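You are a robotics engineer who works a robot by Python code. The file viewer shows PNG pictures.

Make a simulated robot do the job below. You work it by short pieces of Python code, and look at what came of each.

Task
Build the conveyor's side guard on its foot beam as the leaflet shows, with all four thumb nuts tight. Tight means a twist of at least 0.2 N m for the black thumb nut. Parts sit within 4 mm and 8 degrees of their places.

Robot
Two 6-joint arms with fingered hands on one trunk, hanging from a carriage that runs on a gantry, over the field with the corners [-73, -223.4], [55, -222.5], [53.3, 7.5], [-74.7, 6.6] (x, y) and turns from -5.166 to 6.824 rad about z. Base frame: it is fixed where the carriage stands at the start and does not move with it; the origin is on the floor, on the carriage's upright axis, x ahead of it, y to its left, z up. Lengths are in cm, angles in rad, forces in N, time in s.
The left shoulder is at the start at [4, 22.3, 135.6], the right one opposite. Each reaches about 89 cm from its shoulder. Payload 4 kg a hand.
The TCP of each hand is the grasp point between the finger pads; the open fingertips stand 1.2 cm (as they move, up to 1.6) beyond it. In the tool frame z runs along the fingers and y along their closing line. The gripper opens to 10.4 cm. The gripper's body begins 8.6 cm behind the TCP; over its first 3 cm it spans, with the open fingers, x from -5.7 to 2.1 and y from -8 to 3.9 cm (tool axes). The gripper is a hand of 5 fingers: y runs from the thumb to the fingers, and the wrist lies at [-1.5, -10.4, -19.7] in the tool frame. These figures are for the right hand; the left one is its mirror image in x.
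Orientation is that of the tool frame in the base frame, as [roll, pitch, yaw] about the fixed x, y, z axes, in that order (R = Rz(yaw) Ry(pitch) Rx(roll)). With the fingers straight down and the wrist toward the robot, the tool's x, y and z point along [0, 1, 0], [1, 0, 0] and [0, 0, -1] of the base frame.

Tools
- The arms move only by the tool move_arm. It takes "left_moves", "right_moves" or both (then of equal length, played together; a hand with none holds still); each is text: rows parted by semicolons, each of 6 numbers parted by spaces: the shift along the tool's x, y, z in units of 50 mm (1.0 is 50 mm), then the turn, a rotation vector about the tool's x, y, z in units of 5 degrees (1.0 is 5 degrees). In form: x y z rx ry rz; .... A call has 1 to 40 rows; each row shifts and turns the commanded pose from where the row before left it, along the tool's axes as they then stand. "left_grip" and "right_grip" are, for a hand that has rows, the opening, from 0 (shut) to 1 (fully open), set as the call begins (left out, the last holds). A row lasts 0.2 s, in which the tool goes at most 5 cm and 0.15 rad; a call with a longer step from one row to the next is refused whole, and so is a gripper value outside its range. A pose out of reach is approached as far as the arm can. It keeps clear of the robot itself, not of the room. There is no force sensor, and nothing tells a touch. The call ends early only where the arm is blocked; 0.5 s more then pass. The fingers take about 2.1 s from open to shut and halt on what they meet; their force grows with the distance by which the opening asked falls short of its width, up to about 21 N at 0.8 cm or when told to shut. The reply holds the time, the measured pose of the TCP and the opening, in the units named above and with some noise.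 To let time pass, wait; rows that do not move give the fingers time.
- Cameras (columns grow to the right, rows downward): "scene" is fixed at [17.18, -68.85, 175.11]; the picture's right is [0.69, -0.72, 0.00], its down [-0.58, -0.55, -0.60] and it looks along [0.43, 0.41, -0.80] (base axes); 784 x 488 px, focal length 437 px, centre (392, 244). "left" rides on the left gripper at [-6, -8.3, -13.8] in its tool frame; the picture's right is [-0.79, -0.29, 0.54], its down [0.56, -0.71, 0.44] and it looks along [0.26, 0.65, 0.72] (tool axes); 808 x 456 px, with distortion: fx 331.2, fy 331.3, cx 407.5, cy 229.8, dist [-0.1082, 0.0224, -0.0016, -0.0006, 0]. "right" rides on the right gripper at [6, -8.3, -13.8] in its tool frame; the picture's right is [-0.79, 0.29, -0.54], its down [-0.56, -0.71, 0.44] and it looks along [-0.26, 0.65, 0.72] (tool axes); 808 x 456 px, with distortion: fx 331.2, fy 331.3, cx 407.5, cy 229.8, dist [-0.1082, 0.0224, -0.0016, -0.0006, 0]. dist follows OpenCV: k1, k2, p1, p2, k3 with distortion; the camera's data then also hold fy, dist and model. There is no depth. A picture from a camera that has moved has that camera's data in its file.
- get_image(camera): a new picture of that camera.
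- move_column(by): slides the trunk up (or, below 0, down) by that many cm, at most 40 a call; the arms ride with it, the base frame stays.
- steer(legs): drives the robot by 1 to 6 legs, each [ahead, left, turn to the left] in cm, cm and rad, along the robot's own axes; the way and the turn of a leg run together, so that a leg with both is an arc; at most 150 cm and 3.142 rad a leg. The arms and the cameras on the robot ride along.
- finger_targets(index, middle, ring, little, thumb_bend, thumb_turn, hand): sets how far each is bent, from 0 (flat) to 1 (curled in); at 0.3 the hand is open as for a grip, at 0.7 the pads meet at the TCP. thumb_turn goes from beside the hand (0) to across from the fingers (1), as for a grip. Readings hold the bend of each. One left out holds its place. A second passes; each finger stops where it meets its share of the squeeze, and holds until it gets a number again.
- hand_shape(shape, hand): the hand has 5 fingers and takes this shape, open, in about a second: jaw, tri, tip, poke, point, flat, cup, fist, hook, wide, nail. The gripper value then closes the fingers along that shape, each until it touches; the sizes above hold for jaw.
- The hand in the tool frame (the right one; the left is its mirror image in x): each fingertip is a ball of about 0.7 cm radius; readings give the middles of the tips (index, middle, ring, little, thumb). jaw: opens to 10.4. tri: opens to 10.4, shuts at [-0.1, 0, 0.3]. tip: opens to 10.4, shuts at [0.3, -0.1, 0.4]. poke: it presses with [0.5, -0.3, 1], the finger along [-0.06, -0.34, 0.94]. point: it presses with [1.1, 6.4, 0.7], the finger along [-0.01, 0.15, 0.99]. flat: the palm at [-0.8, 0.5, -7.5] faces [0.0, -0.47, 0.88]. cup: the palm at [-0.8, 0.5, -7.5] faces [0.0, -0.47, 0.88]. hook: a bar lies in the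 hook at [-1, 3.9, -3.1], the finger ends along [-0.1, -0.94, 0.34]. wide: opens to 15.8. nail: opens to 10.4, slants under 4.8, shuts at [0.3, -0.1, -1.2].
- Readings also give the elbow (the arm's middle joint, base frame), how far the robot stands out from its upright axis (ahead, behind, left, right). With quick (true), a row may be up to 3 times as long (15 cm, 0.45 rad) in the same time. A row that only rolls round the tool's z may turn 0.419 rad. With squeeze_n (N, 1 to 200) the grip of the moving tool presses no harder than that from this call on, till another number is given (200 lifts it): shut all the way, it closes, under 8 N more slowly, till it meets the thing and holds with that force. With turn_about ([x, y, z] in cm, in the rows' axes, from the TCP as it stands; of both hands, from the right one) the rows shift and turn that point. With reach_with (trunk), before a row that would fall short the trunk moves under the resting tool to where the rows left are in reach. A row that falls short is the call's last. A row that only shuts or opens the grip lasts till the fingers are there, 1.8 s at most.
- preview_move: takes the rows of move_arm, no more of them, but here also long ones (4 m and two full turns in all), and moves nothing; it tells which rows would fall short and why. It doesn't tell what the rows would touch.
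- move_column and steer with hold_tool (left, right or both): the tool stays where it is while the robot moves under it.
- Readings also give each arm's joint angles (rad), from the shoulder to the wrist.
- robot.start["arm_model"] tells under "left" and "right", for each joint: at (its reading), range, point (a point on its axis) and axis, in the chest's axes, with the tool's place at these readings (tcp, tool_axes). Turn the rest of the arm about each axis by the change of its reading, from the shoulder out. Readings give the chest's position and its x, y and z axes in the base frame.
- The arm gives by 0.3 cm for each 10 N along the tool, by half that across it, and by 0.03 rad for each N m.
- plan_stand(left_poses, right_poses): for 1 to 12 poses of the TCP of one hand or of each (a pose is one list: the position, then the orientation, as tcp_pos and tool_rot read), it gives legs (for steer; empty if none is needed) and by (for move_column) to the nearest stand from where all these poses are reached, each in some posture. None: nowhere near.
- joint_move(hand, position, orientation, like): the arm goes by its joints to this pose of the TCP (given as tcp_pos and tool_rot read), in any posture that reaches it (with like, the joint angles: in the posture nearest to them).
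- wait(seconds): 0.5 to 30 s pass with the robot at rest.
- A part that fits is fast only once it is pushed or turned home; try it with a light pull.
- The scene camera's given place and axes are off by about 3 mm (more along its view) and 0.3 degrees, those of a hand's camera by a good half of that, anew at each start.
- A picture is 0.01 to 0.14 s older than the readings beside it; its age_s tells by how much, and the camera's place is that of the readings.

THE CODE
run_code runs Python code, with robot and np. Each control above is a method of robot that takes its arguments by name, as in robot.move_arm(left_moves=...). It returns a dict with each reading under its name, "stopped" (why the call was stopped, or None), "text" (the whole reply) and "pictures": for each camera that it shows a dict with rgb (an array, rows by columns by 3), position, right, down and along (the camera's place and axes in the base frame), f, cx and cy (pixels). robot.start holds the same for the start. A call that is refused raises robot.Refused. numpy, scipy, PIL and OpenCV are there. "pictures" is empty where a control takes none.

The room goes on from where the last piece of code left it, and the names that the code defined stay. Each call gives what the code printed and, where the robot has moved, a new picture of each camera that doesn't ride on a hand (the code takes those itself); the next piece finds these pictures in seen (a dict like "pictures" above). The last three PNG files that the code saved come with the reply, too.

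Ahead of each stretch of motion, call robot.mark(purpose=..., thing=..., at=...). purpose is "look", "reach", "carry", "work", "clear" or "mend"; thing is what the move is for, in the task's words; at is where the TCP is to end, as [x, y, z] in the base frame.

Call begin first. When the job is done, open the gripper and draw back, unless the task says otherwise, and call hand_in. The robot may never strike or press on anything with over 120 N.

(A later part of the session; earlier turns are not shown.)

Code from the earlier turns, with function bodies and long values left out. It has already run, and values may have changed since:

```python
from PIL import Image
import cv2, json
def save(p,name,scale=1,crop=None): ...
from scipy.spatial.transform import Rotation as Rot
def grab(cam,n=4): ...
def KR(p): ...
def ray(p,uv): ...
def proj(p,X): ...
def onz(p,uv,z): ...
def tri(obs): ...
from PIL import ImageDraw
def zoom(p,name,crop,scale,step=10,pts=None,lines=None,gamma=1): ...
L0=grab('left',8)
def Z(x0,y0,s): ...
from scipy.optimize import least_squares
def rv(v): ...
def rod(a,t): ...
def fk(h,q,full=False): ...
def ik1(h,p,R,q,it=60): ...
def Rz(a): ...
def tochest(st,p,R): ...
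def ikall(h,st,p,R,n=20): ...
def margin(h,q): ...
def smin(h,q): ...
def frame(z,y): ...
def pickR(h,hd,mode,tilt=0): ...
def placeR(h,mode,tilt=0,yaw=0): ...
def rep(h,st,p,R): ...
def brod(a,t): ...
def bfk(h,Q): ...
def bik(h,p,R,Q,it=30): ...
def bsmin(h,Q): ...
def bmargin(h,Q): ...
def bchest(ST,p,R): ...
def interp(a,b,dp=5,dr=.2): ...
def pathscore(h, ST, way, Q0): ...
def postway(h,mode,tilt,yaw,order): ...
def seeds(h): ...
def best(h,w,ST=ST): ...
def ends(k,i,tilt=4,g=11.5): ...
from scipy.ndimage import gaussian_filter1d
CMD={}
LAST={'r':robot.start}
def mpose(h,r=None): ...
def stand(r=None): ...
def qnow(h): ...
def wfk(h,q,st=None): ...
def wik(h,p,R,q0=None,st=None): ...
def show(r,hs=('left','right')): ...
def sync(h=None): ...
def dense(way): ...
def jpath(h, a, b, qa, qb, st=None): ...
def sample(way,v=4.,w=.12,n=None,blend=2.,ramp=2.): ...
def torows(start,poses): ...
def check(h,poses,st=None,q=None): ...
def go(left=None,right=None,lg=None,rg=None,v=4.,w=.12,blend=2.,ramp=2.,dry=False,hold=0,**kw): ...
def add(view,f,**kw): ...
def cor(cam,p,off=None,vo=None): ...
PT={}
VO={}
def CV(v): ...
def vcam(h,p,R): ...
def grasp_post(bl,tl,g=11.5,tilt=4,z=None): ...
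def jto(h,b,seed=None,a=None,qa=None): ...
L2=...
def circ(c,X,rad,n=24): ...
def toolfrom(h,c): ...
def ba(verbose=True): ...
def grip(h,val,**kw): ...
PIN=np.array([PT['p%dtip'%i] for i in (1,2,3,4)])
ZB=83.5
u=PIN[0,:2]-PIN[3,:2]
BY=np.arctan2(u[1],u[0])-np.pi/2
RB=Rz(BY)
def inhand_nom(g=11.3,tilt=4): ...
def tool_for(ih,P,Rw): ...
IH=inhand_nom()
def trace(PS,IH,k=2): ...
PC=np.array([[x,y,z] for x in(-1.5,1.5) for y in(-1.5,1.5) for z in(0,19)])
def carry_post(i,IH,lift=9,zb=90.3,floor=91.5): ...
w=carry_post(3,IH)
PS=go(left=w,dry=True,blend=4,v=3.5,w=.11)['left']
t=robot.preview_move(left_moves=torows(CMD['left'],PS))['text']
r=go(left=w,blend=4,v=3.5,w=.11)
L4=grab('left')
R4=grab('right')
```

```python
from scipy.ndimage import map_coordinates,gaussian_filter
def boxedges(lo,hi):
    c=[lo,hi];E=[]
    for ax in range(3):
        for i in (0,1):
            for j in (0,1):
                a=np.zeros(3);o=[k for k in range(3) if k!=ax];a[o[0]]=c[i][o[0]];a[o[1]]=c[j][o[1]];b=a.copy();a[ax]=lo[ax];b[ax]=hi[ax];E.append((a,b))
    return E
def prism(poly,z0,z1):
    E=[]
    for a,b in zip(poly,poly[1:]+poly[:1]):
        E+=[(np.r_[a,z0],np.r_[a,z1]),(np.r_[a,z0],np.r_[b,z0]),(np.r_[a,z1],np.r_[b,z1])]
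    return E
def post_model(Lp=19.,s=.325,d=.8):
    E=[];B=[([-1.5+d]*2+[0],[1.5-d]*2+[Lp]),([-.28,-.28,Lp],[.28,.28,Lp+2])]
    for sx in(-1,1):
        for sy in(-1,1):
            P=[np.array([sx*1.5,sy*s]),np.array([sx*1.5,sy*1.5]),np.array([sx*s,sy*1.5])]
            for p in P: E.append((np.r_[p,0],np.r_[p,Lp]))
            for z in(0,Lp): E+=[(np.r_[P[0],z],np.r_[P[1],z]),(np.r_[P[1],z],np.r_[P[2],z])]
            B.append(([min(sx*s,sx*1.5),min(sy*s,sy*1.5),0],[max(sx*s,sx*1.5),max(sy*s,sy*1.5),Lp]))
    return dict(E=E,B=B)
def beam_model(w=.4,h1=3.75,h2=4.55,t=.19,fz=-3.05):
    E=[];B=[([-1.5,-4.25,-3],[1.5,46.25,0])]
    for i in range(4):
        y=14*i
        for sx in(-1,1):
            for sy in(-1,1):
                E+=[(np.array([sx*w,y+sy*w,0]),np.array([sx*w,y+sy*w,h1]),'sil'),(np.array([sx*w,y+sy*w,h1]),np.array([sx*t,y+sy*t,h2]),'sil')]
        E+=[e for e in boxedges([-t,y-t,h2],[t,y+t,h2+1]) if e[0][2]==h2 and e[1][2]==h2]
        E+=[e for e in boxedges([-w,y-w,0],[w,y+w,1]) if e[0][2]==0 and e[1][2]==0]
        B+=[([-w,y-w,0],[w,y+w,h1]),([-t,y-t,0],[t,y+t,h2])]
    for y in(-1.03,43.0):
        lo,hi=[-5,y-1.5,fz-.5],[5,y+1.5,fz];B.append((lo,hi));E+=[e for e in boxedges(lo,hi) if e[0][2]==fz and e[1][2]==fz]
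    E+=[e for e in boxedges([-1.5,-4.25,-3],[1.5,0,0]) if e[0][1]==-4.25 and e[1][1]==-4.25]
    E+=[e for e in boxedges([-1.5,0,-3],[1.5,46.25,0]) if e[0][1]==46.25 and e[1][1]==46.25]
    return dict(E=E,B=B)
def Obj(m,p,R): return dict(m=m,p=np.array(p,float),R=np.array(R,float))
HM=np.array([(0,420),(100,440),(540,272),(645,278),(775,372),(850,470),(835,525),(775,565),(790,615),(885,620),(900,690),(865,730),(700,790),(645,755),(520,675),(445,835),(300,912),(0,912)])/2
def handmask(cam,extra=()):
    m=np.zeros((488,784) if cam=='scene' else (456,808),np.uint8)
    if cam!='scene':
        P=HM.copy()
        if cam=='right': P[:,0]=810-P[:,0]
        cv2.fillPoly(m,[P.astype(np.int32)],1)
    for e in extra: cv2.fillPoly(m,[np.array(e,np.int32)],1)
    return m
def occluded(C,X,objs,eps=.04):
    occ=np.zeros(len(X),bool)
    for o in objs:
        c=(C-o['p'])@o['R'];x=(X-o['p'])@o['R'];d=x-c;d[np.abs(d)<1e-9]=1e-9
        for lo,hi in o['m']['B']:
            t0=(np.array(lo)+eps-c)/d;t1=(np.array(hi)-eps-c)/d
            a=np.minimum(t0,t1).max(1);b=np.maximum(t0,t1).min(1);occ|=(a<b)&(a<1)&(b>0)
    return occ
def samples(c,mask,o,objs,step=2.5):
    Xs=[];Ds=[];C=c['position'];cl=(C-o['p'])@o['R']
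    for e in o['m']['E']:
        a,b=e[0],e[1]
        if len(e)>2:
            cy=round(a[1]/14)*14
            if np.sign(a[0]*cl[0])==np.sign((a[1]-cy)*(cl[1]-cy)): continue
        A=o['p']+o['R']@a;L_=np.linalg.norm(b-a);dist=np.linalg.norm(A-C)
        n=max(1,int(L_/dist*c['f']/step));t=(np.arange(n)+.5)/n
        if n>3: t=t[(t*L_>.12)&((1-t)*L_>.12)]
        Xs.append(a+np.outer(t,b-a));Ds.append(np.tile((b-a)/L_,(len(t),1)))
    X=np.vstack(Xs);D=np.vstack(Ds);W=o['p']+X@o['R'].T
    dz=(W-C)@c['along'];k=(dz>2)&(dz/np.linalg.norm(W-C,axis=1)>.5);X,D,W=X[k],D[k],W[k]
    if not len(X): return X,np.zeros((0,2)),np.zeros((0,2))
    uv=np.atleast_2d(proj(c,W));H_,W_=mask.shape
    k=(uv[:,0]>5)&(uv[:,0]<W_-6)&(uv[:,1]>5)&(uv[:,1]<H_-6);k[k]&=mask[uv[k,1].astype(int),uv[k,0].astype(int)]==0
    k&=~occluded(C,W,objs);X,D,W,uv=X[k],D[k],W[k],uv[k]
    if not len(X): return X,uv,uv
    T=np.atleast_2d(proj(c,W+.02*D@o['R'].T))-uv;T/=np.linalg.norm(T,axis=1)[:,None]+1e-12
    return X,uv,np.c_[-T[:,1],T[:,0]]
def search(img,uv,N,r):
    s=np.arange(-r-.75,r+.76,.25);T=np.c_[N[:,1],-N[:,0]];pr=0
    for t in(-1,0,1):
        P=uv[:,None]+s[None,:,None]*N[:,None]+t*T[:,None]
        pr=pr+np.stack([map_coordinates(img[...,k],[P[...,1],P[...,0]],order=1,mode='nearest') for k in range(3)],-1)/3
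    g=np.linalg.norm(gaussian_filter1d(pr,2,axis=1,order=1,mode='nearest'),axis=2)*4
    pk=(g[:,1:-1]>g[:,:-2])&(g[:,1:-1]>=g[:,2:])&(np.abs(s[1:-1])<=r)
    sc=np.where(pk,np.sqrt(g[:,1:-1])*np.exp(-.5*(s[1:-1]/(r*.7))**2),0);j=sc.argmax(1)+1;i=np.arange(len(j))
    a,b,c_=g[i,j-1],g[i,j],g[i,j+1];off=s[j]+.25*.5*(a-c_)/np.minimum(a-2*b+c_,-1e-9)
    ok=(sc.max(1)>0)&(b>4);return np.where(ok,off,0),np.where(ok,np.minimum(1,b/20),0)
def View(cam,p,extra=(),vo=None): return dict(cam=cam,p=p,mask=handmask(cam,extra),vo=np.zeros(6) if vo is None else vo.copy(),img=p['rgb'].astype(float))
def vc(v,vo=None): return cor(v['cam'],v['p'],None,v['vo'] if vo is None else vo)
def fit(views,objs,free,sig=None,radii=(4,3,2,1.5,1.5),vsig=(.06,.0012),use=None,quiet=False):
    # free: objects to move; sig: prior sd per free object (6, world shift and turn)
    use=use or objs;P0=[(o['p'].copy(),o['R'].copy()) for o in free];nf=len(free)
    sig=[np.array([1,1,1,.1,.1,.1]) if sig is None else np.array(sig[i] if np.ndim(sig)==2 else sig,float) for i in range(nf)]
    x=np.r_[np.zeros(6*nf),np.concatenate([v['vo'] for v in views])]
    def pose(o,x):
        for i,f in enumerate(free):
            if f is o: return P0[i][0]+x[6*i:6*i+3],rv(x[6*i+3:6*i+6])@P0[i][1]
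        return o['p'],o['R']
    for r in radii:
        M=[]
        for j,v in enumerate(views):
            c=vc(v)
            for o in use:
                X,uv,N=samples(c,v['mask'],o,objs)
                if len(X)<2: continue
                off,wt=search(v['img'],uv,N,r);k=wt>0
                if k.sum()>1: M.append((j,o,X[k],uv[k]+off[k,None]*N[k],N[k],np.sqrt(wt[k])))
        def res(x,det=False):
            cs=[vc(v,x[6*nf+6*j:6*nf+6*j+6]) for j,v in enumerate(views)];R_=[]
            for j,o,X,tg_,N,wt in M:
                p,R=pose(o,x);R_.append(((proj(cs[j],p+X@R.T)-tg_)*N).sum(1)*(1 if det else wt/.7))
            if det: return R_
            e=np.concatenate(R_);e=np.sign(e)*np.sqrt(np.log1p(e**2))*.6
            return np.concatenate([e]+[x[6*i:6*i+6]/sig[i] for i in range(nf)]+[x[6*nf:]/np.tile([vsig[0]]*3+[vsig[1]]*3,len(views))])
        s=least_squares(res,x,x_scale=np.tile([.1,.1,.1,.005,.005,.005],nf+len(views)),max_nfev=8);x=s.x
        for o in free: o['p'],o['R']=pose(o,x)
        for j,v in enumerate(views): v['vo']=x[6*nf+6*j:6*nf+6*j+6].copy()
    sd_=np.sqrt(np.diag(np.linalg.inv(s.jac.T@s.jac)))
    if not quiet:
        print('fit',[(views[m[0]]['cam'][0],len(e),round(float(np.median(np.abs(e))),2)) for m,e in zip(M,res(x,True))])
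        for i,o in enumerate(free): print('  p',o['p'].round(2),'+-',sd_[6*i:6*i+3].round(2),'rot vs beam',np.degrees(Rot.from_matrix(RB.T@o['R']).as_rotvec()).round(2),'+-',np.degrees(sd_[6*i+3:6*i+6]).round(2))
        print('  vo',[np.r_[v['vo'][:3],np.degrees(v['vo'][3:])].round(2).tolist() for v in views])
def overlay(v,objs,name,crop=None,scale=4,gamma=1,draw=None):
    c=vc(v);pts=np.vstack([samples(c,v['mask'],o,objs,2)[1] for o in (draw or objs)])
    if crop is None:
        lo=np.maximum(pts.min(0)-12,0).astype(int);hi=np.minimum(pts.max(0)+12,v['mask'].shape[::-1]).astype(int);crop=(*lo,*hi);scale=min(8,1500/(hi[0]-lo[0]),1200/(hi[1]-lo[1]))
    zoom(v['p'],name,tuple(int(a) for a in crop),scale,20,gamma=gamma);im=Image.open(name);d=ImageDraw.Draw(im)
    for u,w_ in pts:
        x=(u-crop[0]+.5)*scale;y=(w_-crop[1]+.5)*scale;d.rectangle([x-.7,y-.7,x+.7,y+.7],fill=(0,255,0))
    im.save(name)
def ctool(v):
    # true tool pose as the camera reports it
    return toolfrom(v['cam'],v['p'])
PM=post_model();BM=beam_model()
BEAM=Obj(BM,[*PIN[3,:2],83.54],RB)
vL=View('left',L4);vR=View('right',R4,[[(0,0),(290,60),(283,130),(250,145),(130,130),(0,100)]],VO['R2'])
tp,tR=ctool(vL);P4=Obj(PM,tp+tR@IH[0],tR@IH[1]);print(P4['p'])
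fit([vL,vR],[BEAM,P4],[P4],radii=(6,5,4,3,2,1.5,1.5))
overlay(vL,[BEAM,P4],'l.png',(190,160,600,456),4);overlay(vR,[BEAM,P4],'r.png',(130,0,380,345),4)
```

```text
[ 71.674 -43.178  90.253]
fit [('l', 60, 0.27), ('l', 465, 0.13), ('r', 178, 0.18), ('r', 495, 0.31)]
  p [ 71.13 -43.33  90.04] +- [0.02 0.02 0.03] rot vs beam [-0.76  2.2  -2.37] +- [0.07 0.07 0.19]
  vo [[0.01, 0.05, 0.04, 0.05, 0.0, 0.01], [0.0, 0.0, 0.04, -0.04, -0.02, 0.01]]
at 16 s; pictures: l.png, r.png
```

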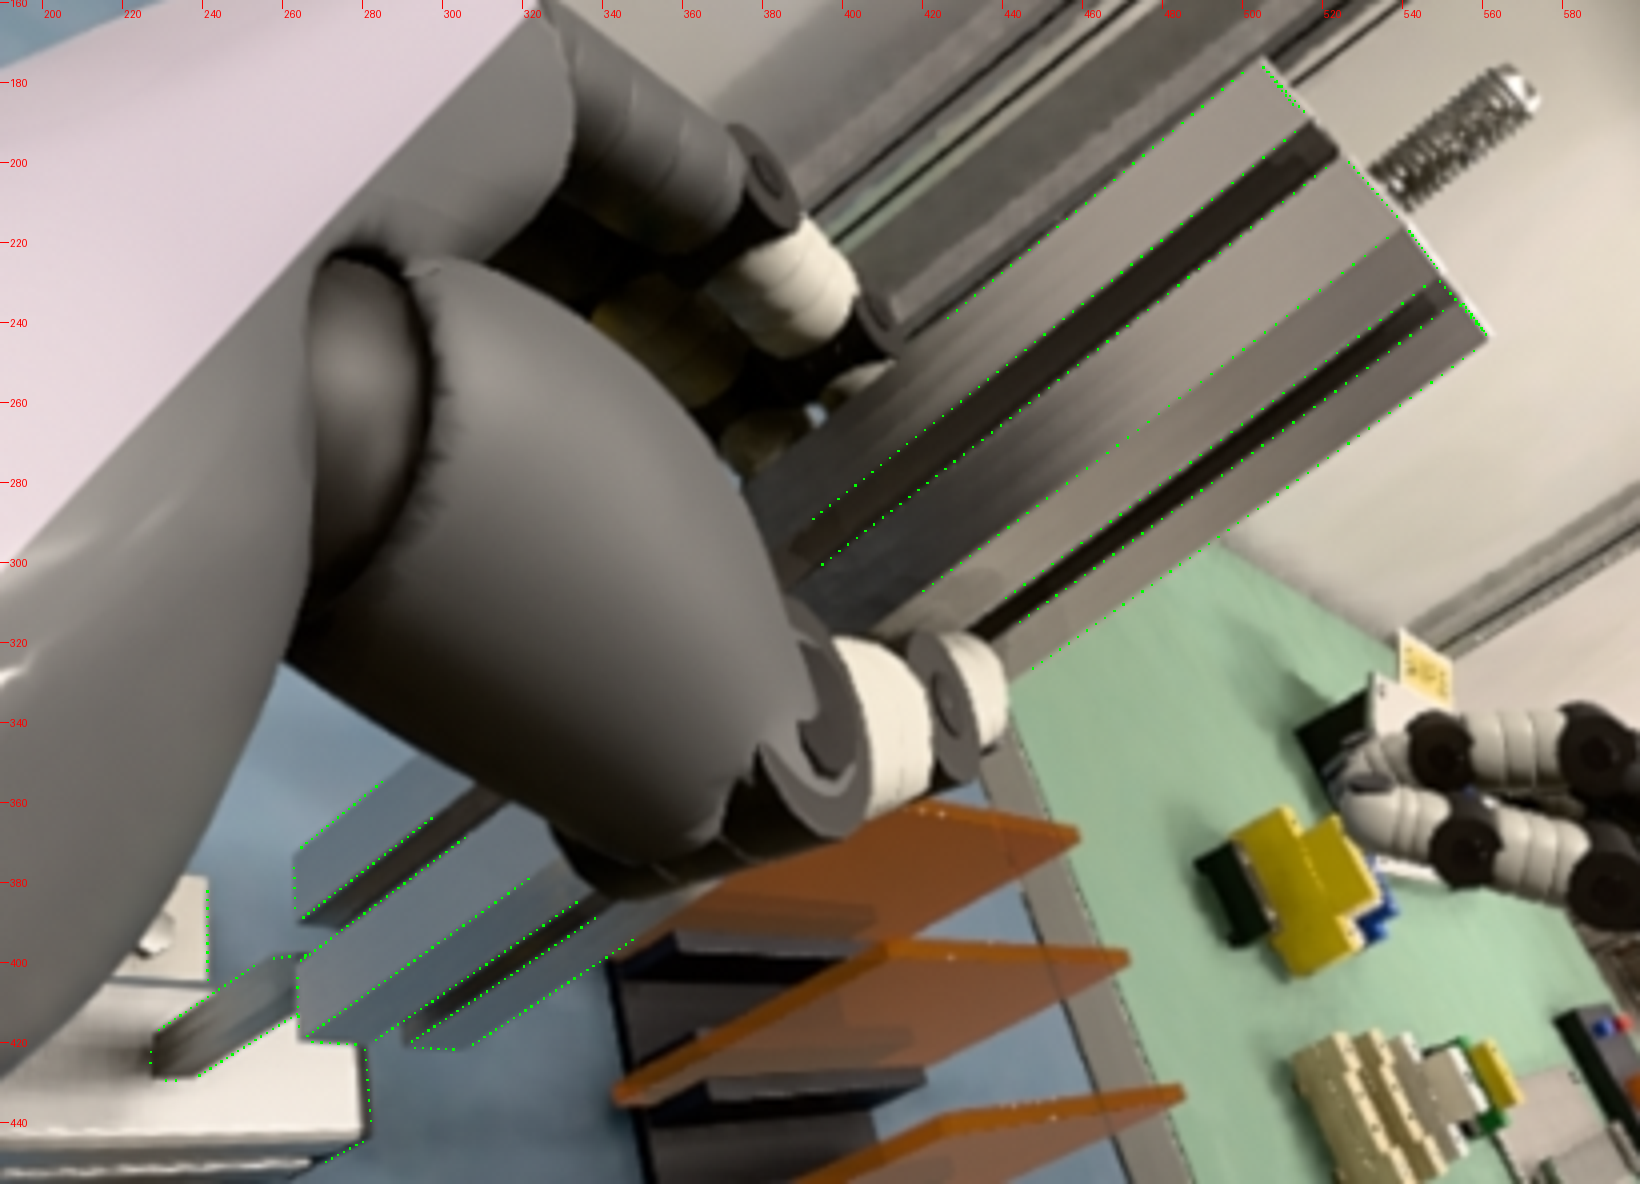

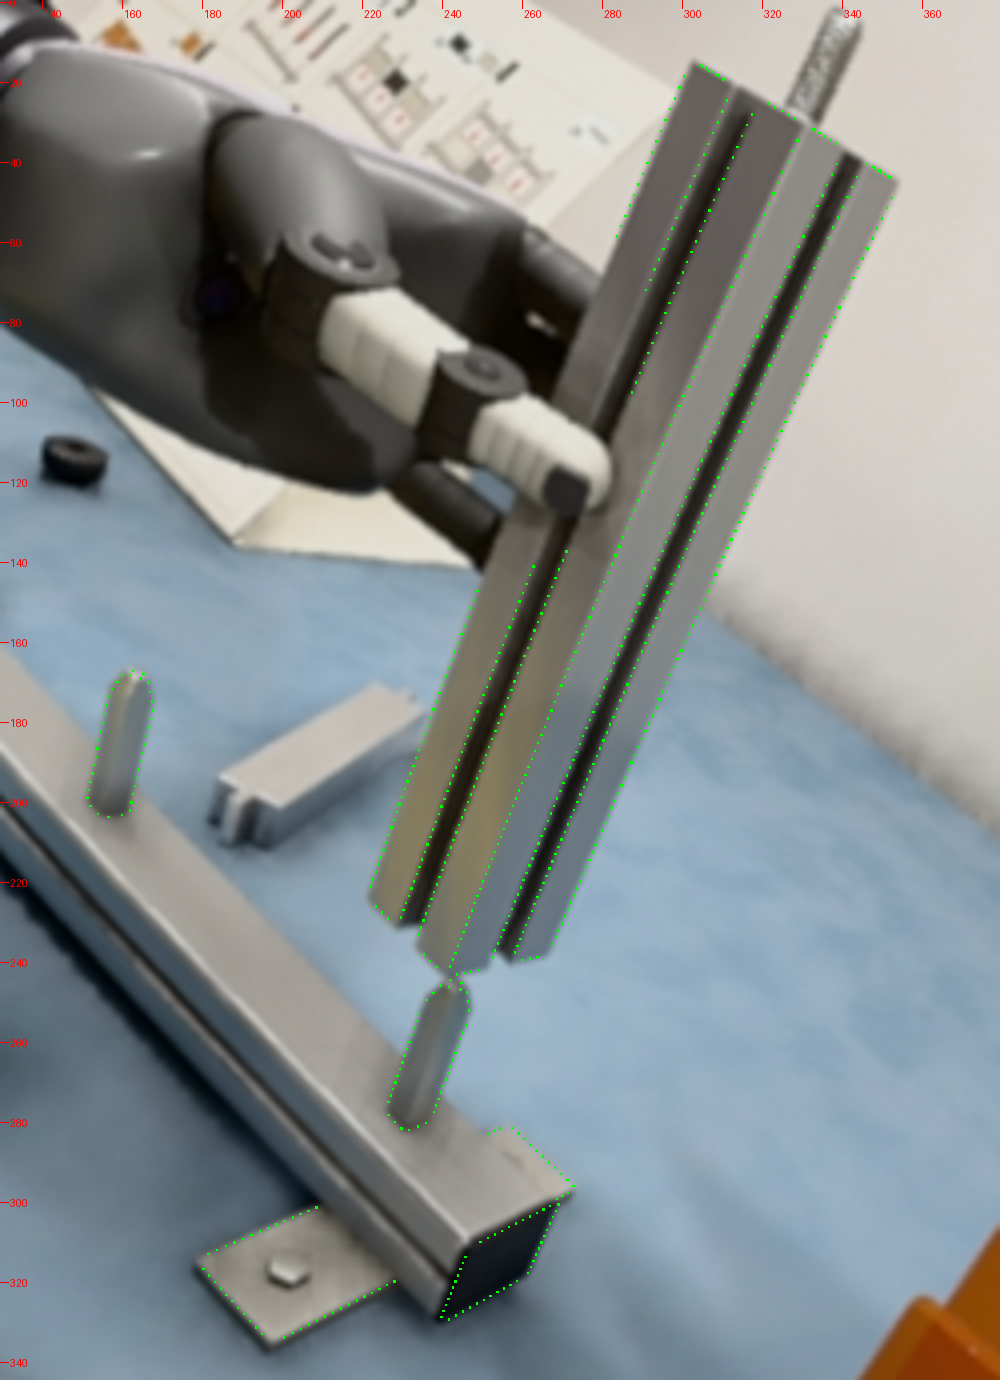

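```python
def inhand(h,o): p,R=CMD[h];return R.T@(o['p']-p),R.T@o['R']
def held(h,ih,o): p,R=CMD[h];o['p']=p+R@ih[0];o['R']=R@ih[1]
IH=inhand('left',P4)
tgt=tool_for(IH,[*PIN[3,:2],88.6],RB)
robot.mark(purpose='carry',thing='first post',at=tgt[0].tolist())
go(left=[tgt],v=1.5,w=.04)
def handpoly(c,h):
    # outline of hand h as seen by camera c
    p,R=CMD[h];s=1 if h=='right' else -1;T=np.array(LAST['r'][h+'_fingertips'])
    P=np.array([[s*x,y,z] for x in(-6,2.5) for y in(-7,4.5) for z in(-14,-4)]+[t+d for t in T for d in np.r_[np.eye(3),-np.eye(3)]*.9])
    W=p+P@R.T;dz=(W-c['position'])@c['along'];k=(dz>2)&(dz/np.linalg.norm(W-c['position'],axis=1)>.45)
    if k.sum()<3: return []
    return [cv2.convexHull(proj(c,W[k]).astype(np.int32))[:,0]]
VOR=vR['vo'].copy()
def look(objs,free,cams=('left','right'),pic=True,radii=(4,3,2,1.5,1.5),**kw):
    vs=[]
    for cam in cams:
        p=grab(cam,3);ex=[]
        for h in('left','right'):
            if h!=cam: ex+=handpoly(cor(cam,p),h)
        vs.append(View(cam,p,ex))
    fit(vs,objs,free,radii=radii,**kw)
    if pic:
        for v in vs: overlay(v,objs,v['cam'][0]+'.png')
    return vs
held('left',IH,P4);vs=look([BEAM,P4],[P4]);print(PIN[3])
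```

```text
t 17.0 stopped None stand [ 22.2   -43.52   -0.002 135.64 ]
  left [ 71.71 -43.12 100.15] [2.744, 1.479, 1.225] gap 2.15 err [ 0.03  0.02 -0.03] rot [0.1 0.2 0.1] q [-0.03 -0.14  1.84  1.19 -0.94  0.25]
fit [('l', 52, 0.19), ('l', 470, 0.12), ('r', 207, 0.16), ('r', 389, 0.24)]
  p [ 71.6  -43.38  88.64] +- [0.02 0.02 0.03] rot vs beam [0.01 0.34 0.04] +- [0.07 0.07 0.19]
  vo [[0.04, 0.02, -0.01, 0.03, -0.01, 0.03], [0.01, 0.01, 0.04, -0.04, -0.02, 0.0]]
[ 71.635 -43.375  88.086]
at 17 s; pictures: scene, l.png, r.png
```

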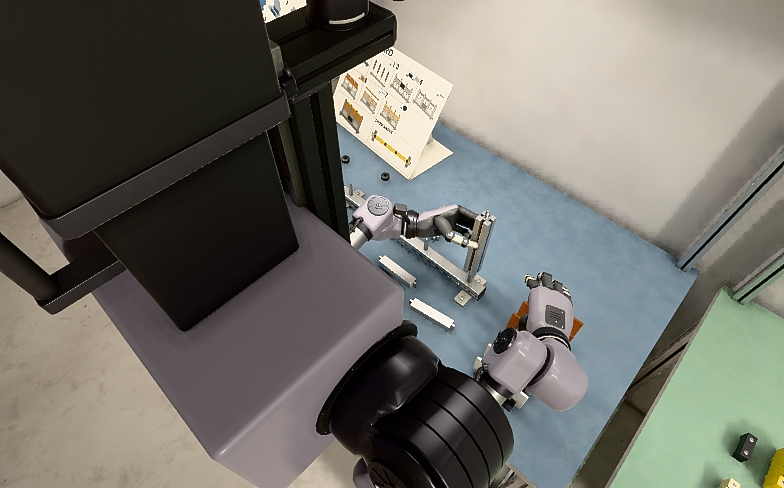

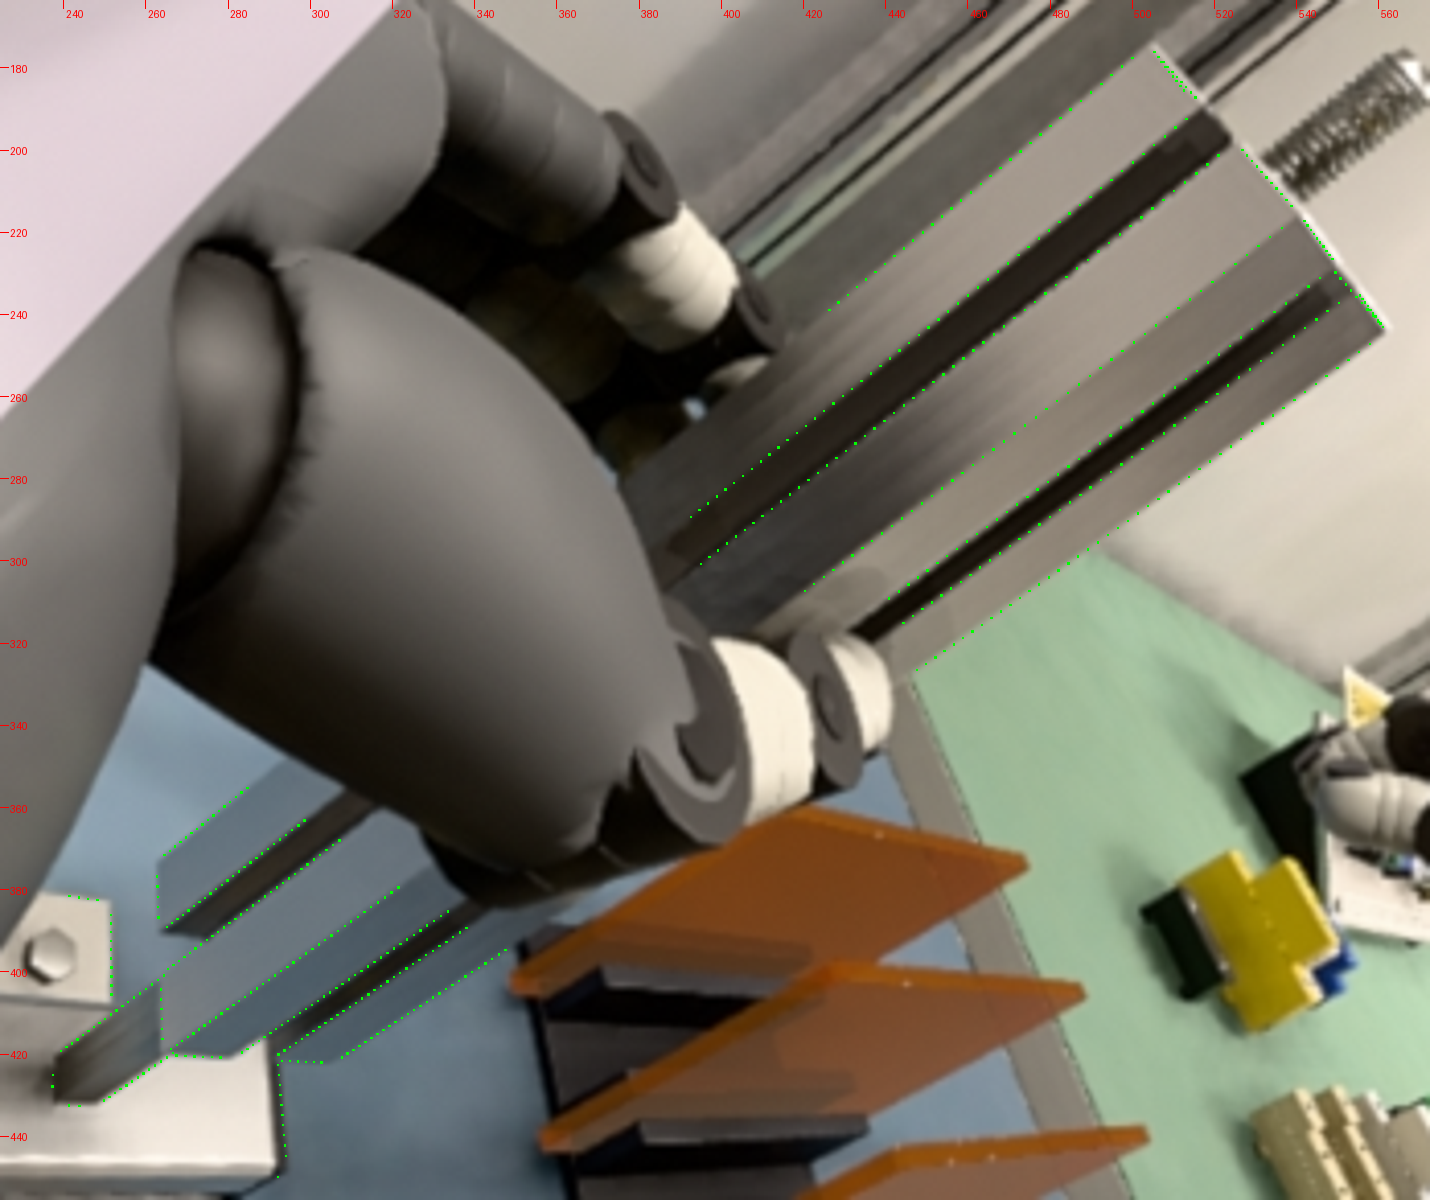

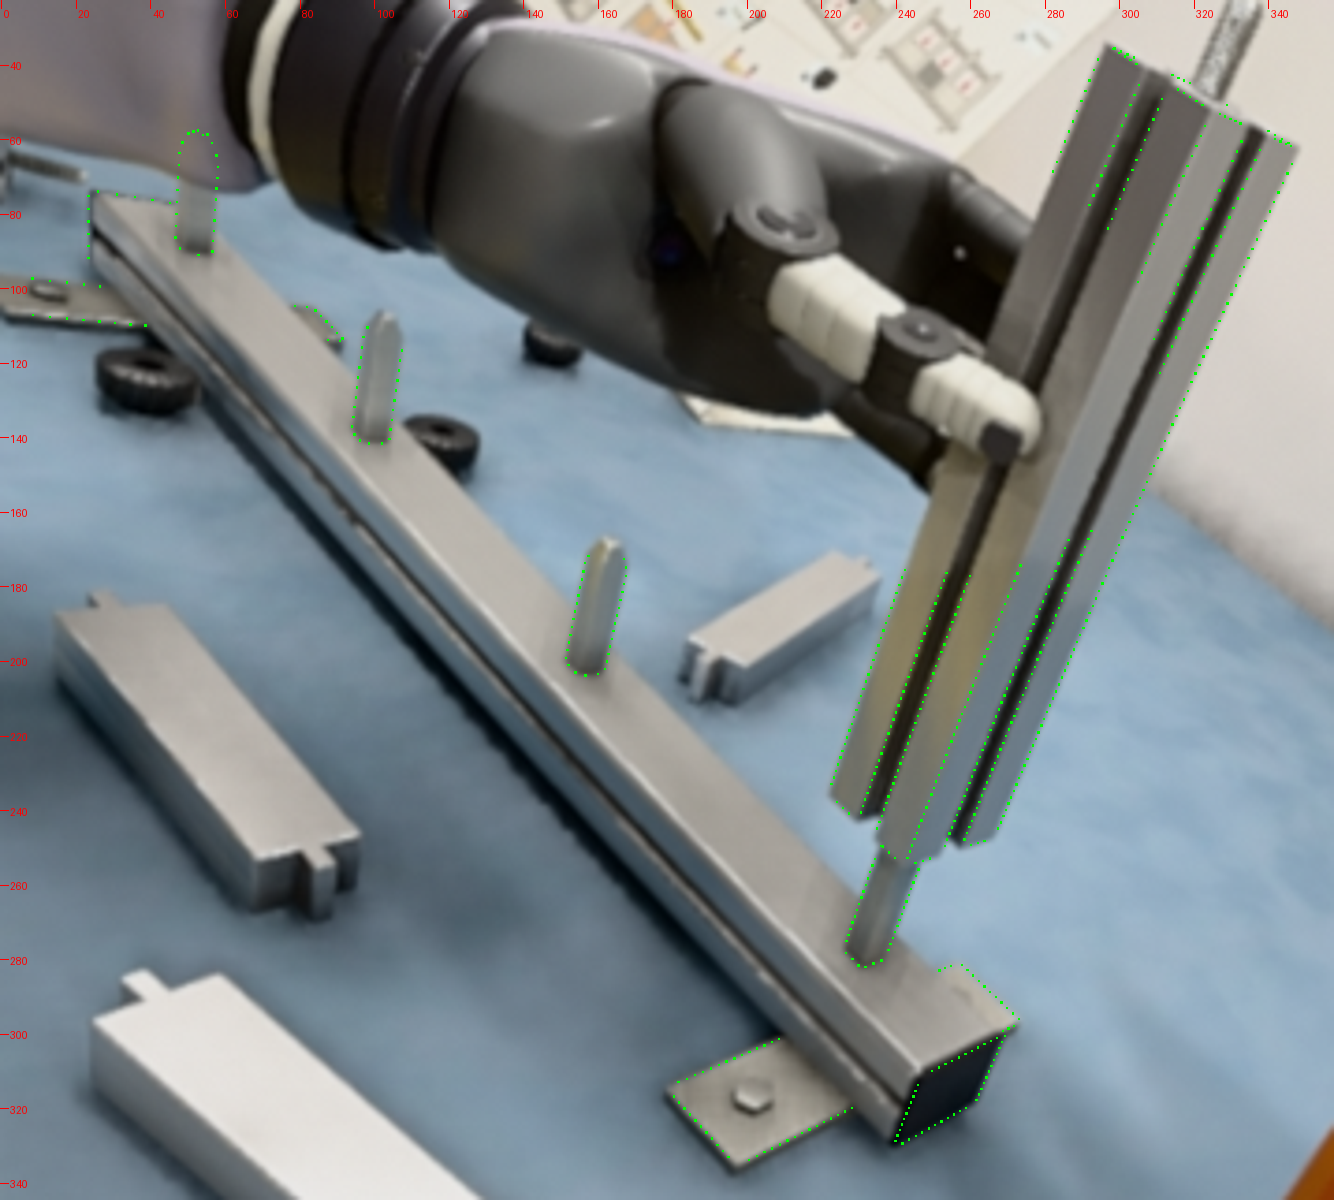

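```python
ZB=83.54
IH=inhand('left',P4)
tgt=tool_for(IH,[*PIN[3,:2],ZB-.15],RB)
robot.mark(purpose='work',thing='first post onto its pin',at=tgt[0].tolist())
r=go(left=[tgt],v=.7,w=.04)
held('left',IH,P4);vs=look([BEAM,P4],[P4],pic=False);print(r['left_fingertips'])
overlay(vs[1],[BEAM,P4],'r.png',(130,60,350,345),4)
```

```text
t 19.3 stopped None stand [ 22.21  -43.52   -0.002 135.65 ]
  left [ 71.77 -43.09  95.16] [2.628, 1.478, 1.109] gap 2.15 err [0.12 0.04 0.23] rot [-0.  -0.1  0.1] q [-0.02 -0.1   1.67  1.36 -0.89  0.05]
fit [('l', 40, 0.15), ('l', 460, 0.12), ('r', 114, 0.25), ('r', 354, 0.19)]
  p [ 71.63 -43.42  83.65] +- [0.02 0.02 0.03] rot vs beam [ 0.03  0.17 -0.02] +- [0.08 0.07 0.2 ]
  vo [[-0.03, -0.03, 0.03, 0.0, 0.03, -0.01], [0.04, -0.01, 0.01, -0.03, -0.04, 0.01]]
[[-0.74, 1.77, 0.39], [1.02, 1.77, 0.37], [2.69, 1.75, -0.15], [4.65, 1.37, -1.3], [-0.03, -1.89, 0.34]]
at 19 s; pictures: scene, r.png
```

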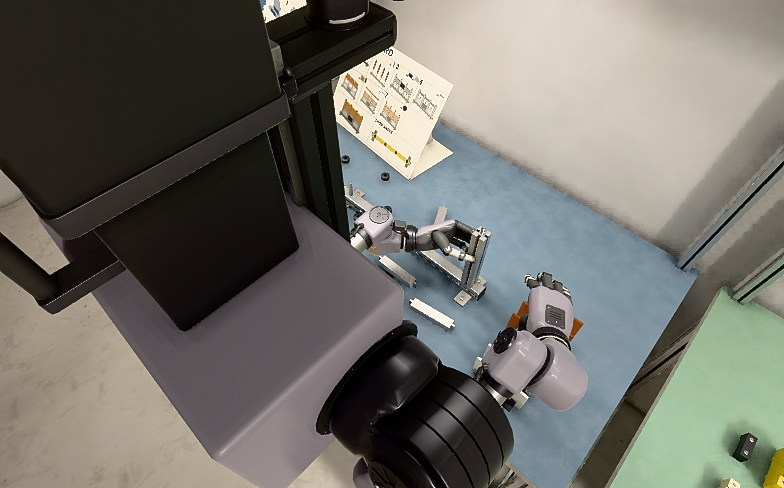

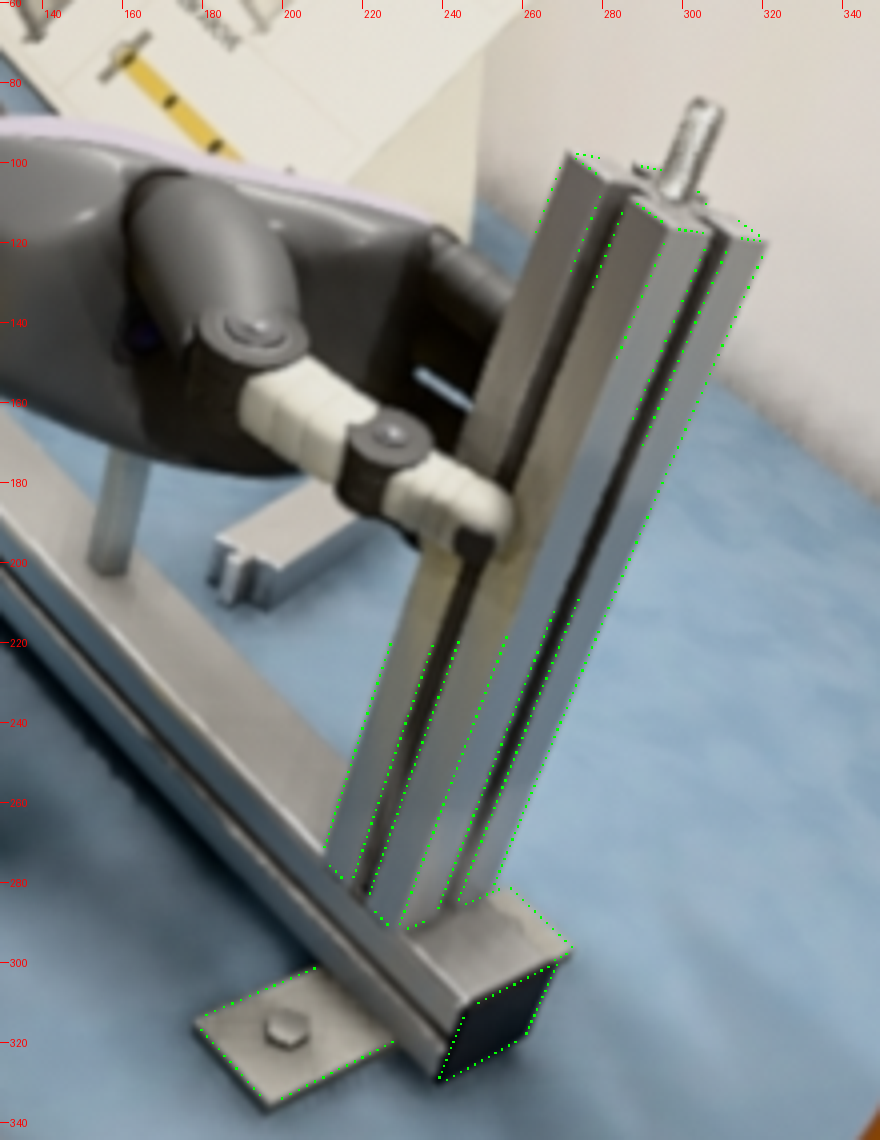

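```python
zoom(vs[1]['p'],'r.png',(195,255,280,340),12,10)
zoom(vs[0]['p'],'l.png',(225,350,345,456),10,10,gamma=.7)
```

```text
at 19 s; pictures: r.png, l.png
```

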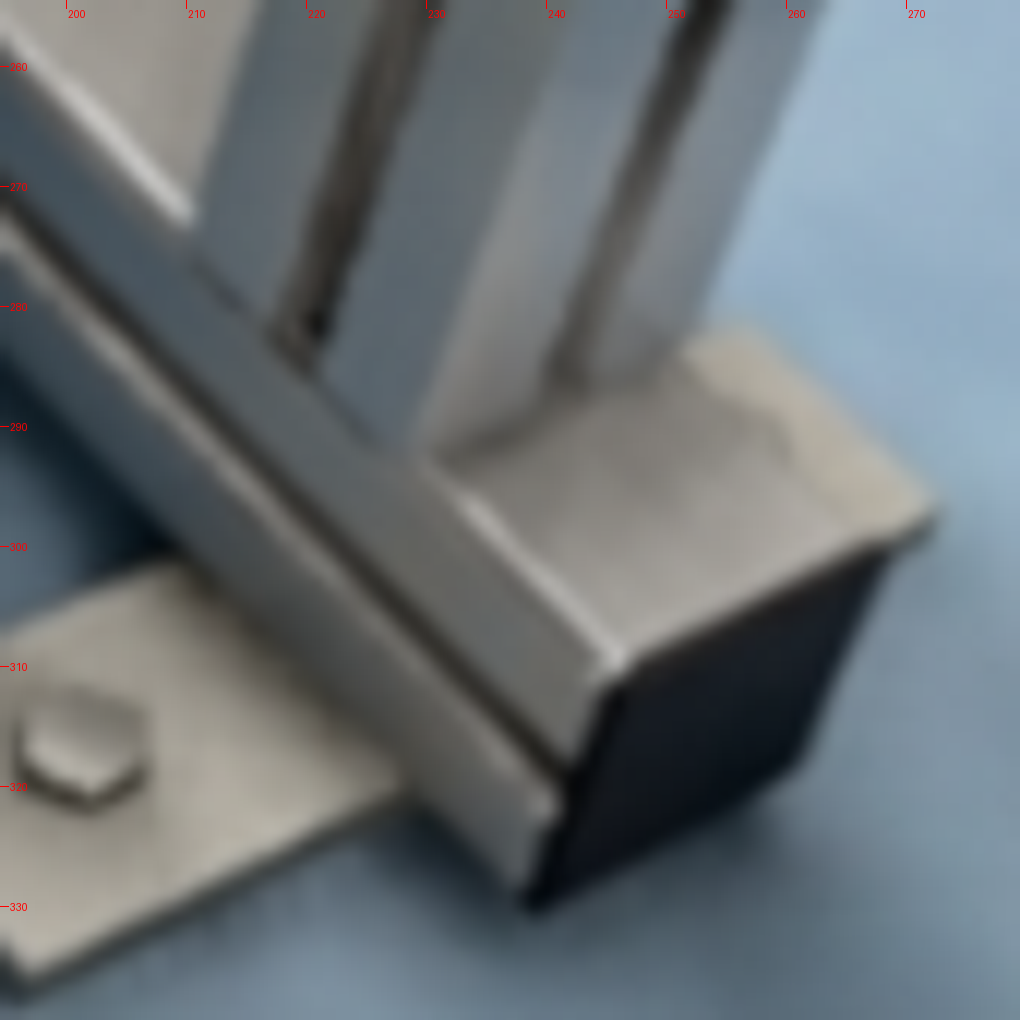

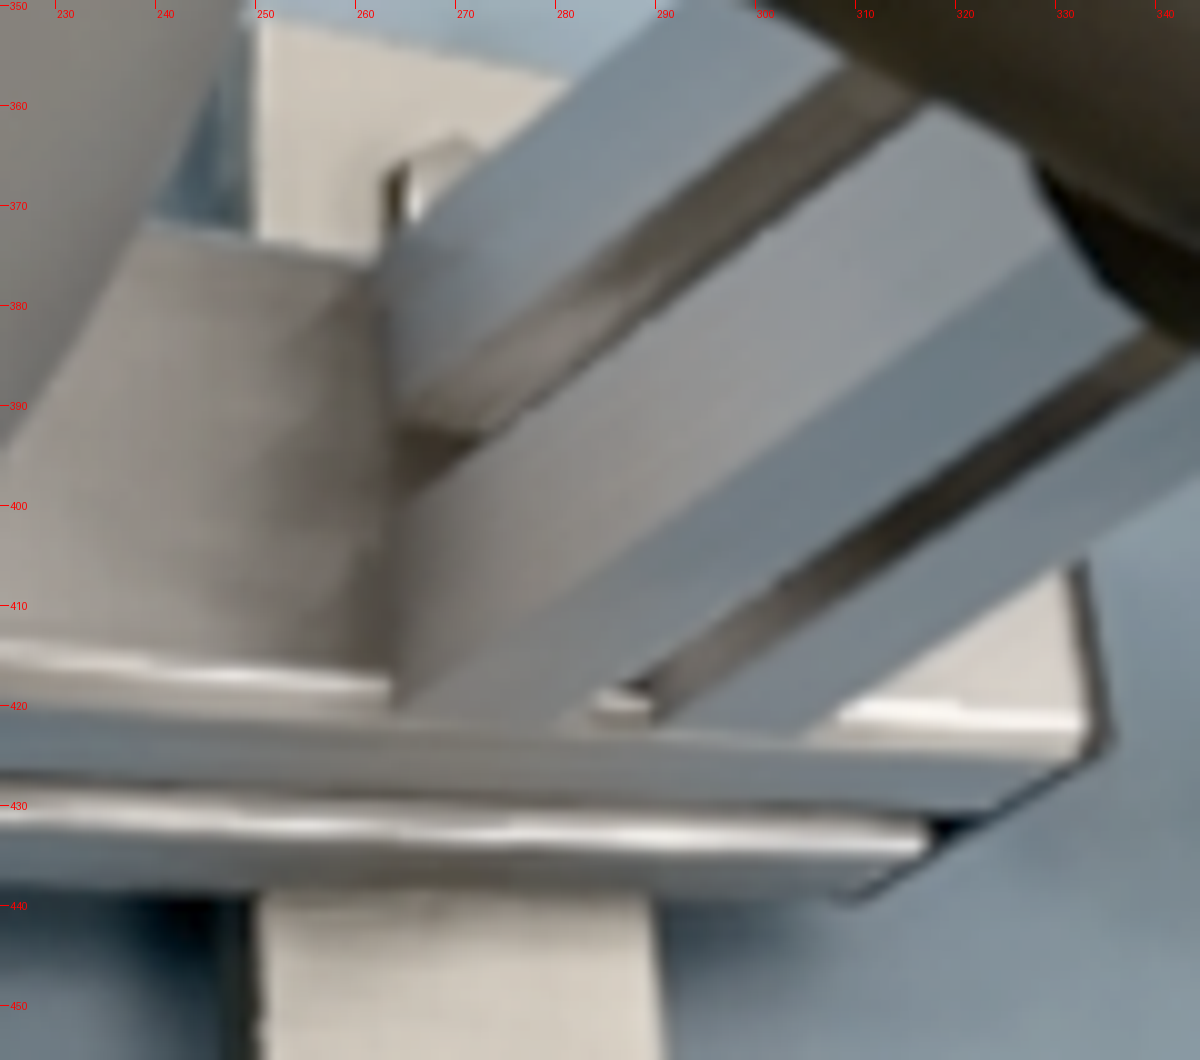

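```python
ZB=83.6;ZT=80.0
def lying(bl,tl):
    bl=np.array(bl[:2],float);a=np.array(tl[:2],float)-bl;a/=np.linalg.norm(a);n=np.array([a[1],-a[0]])
    return Obj(PM,[*(bl+1.5*n),ZT+1.47],np.array([[-n[0],-n[1],0],[0,0,1],[a[0],a[1],0]]).T)
PA,PB,PCc=[lying(PT['post%s_bl'%k],PT['post%s_tl'%k]) for k in 'ABC']
PD=lying([53.55,5.55],PT['postD_tl'])
HMo=[[(320,150),(415,200),(415,230),(370,250),(420,330),(480,420),(470,450),(400,430),(260,330)]]
old=[View('left',L0,HMo,VO['L0']),View('left',L2,[[(380,230),(425,230),(425,260),(390,280)],[(400,335),(460,335),(460,380),(400,400)]],VO['L2'])]
fit(old,[BEAM,PA,PB,PCc,PD],[PA,PB,PCc,PD],sig=[.3,.3,.05,.004,.004,.02],radii=(2.5,2,1.5))
overlay(old[1],[BEAM,PA,PB,PCc,PD],'l.png',draw=[PA,PB,PCc])
def grasp_of(o,g=11.4,tilt=4):
    a=o['R'][:,2];hd=np.degrees(np.arctan2(a[1],a[0]));c=o['p']+g*a
    return np.array([c[0],c[1],81.88]),pickR('left',hd,'up',tilt)
HH=np.array([[x,y,z] for x in(-2.5,6.1) for y in(-6,5.5) for z in(-13,-1)]+[[0,0,1.2],[-7.5,-9,-14]])
def back_to(gp,gR,floor=90.5,pre=5,seed=np.array([.2,.25,1.5,-.4,-1.6,1.4])):
    p,R=CMD['left'];a=(p+[0,4.5,1.5],R);b=(gp+[0,0,10],gR)
    w=jto('left',b,seed,a,wik('left',*a)[0]);out=[a]
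    for p,R in w: out.append((p+[0,0,max(0,floor-(p+HH@R.T)[:,2].min())],R))
    return out+[(gp+[0,0,pre],gR)]
gp,gR=grasp_of(PCc);print(gp)
w=back_to(gp,gR)
PS=go(left=w,dry=True,blend=3)['left'];trace(PS,IH,3)
print(check('left',PS+sample([PS[-1],(gp,gR)]))[1])
```

```text
fit [('l', 25, 0.35), ('l', 317, 0.18), ('l', 376, 0.17), ('l', 349, 0.13), ('l', 140, 0.23), ('l', 201, 0.34), ('l', 414, 0.43), ('l', 453, 0.33), ('l', 215, 0.26), ('l', 324, 0.19)]
  p [60.97 34.56 81.44] +- [0.04 0.04 0.03] rot vs beam [72.74 63.5  63.64] +- [0.21 0.11 0.1 ]
  p [60.32 23.64 81.48] +- [0.03 0.03 0.03] rot vs beam [67.97 71.46 71.59] +- [0.2  0.1  0.09]
  p [52.19 17.01 81.47] +- [0.03 0.03 0.04] rot vs beam [78.34 52.46 52.23] +- [0.19 0.15 0.09]
  p [53.59  4.07 81.46] +- [0.02 0.02 0.04] rot vs beam [68.93 69.8  69.87] +- [0.2  0.14 0.09]
  vo [[0.02, -0.02, 0.03, 0.01, 0.01, -0.01], [-0.02, -0.07, -0.02, -0.02, 0.04, 0.02]]
[62.747 12.713 81.88 ]
left n 21 margin 0.33 smin 0.28 dq 0.16 q [-0.06  0.56  1.6  -0.07 -1.38  1.25]
tcp [ 72. -42.  95.] bot [ 72. -42.  84.] top [ 72. -42. 105.] elbow [ 29. -24. 101.] wrist [ 60. -23.  95.] [-0.  -0.1  1.7  1.4 -0.9  0.1]
tcp [ 70. -34.  97.] bot [ 69. -32.  85.] top [ 72. -36. 106.] elbow [ 28. -17. 101.] wrist [ 60. -15. 101.] [-0.   0.1  1.9  1.2 -1.   0.4]
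tcp [ 69. -26.  96.] bot [ 65. -21.  87.] top [ 72. -30. 104.] elbow [ 28. -11. 103.] wrist [ 60.  -9. 109.] [-0.   0.3  2.   0.9 -1.2  0.8]
tcp [ 67. -16.  95.] bot [61. -9. 88.] top [ 72. -22. 101.] elbow [ 28.  -5. 105.] wrist [ 59.  -5. 113.] [-0.   0.5  2.1  0.8 -1.4  1. ]
tcp [66. -6. 94.] bot [57.  1. 89.] top [ 72. -12.  97.] elbow [ 28.  -1. 108.] wrist [ 59.  -1. 115.] [-0.1  0.6  2.   0.6 -1.5  1.1]
tcp [64.  4. 92.] bot [54. 10. 90.] top [72. -1. 93.] elbow [ 28.  -0. 108.] wrist [ 59.   1. 113.] [-0.1  0.6  1.9  0.3 -1.5  1.1]
tcp [63. 13. 91.] bot [52. 16. 90.] top [72.  9. 91.] elbow [ 27.  -1. 108.] wrist [ 59.   3. 111.] [-0.1  0.6  1.7  0.  -1.5  1.3]
n 24 margin 0.33 smin 0.28 dq 0.16 q [-0.03  0.48  1.44 -0.15 -1.24  1.26]
at 19 s; pictures: l.png
```

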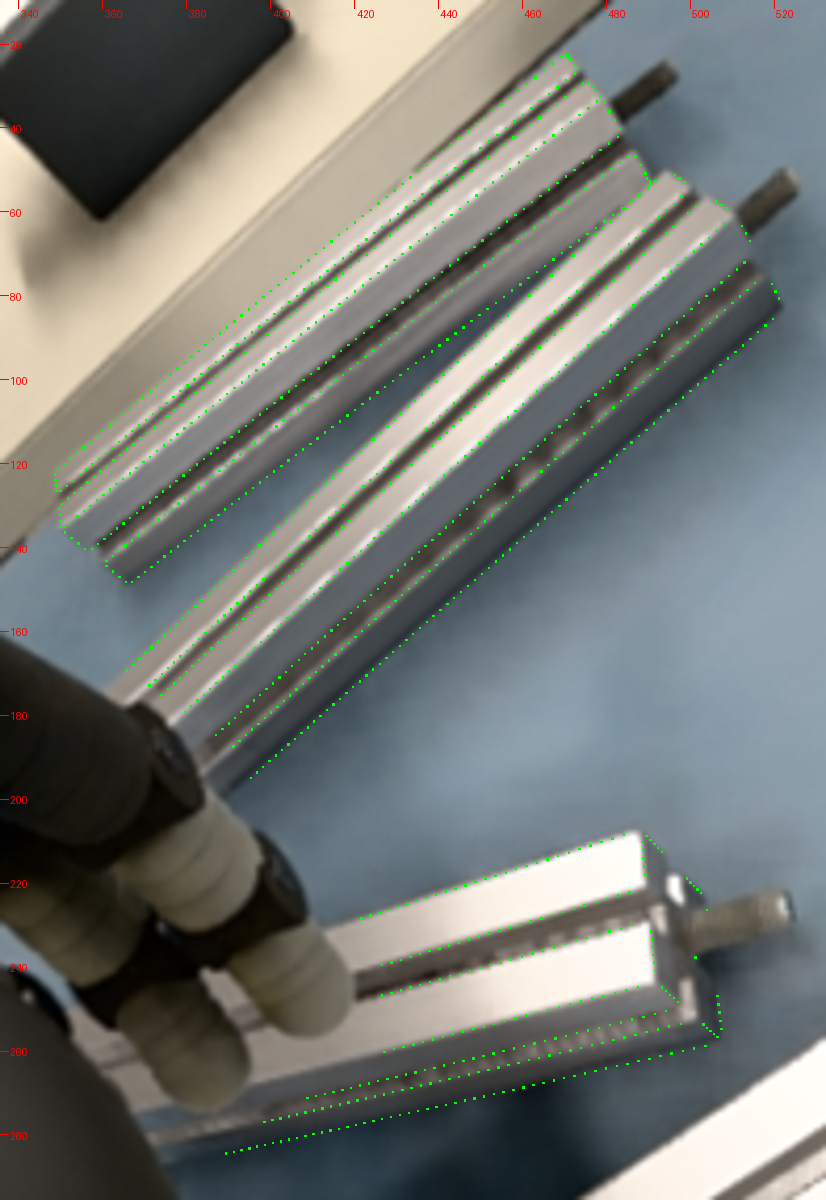

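```python
robot.mark(purpose='clear',thing='first post',at=CMD['left'][0].tolist())
grip('left',.52)
robot.mark(purpose='reach',thing='second post',at=gp.tolist())
go(left=back_to(gp,gR)+[(gp,gR)],blend=3,ramp=3)
r=grip('left',0)
La=grab('left');save(La,'l.png',1.5)
p=grab('right');save(p,'r.png',1.5)
```

```text
t 20.9 stopped None stand [ 22.2   -43.52   -0.002 135.64 ]
  left [ 71.55 -42.94  95.  ] [2.654, 1.483, 1.134] gap 5.32 err [-0.1   0.19  0.07] rot [-0.2  0.2  0.1] q [-0.02 -0.1   1.67  1.36 -0.88  0.05]
  tips [[-0.91, 3.42, 0.37], [0.99, 3.41, 0.44], [2.89, 3.39, 0.02], [4.95, 3.38, -1.21], [-0.06, -3.48, 0.39]] bend [0.49, 0.49, 0.49, 0.49, 0.5, 1.0]
t 26.1 stopped None stand [ 22.21  -43.52   -0.002 135.64 ]
  left [62.89 12.66 81.85] [3.14, -0.068, 2.752] gap 5.32 err [ 0.14 -0.05 -0.03] rot [ 0.  -0.1 -0.2] q [-0.03  0.48  1.44 -0.16 -1.24  1.26]
t 28.0 stopped None stand [ 22.2   -43.53   -0.002 135.64 ]
  left [62.87 12.63 81.88] [3.14, -0.068, 2.752] gap 2.26 err [ 0.12 -0.08  0.  ] rot [ 0.  -0.1 -0.2] q [-0.03  0.48  1.44 -0.16 -1.24  1.26]
  tips [[-0.67, 1.6, 0.4], [1.03, 1.77, 0.36], [2.63, 1.74, -0.08], [4.58, 1.38, -1.22], [0.0, -2.18, 0.31]] bend [0.63, 0.63, 0.62, 0.65, 0.59, 1.0]
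at 28 s; pictures: scene, l.png, r.png
```

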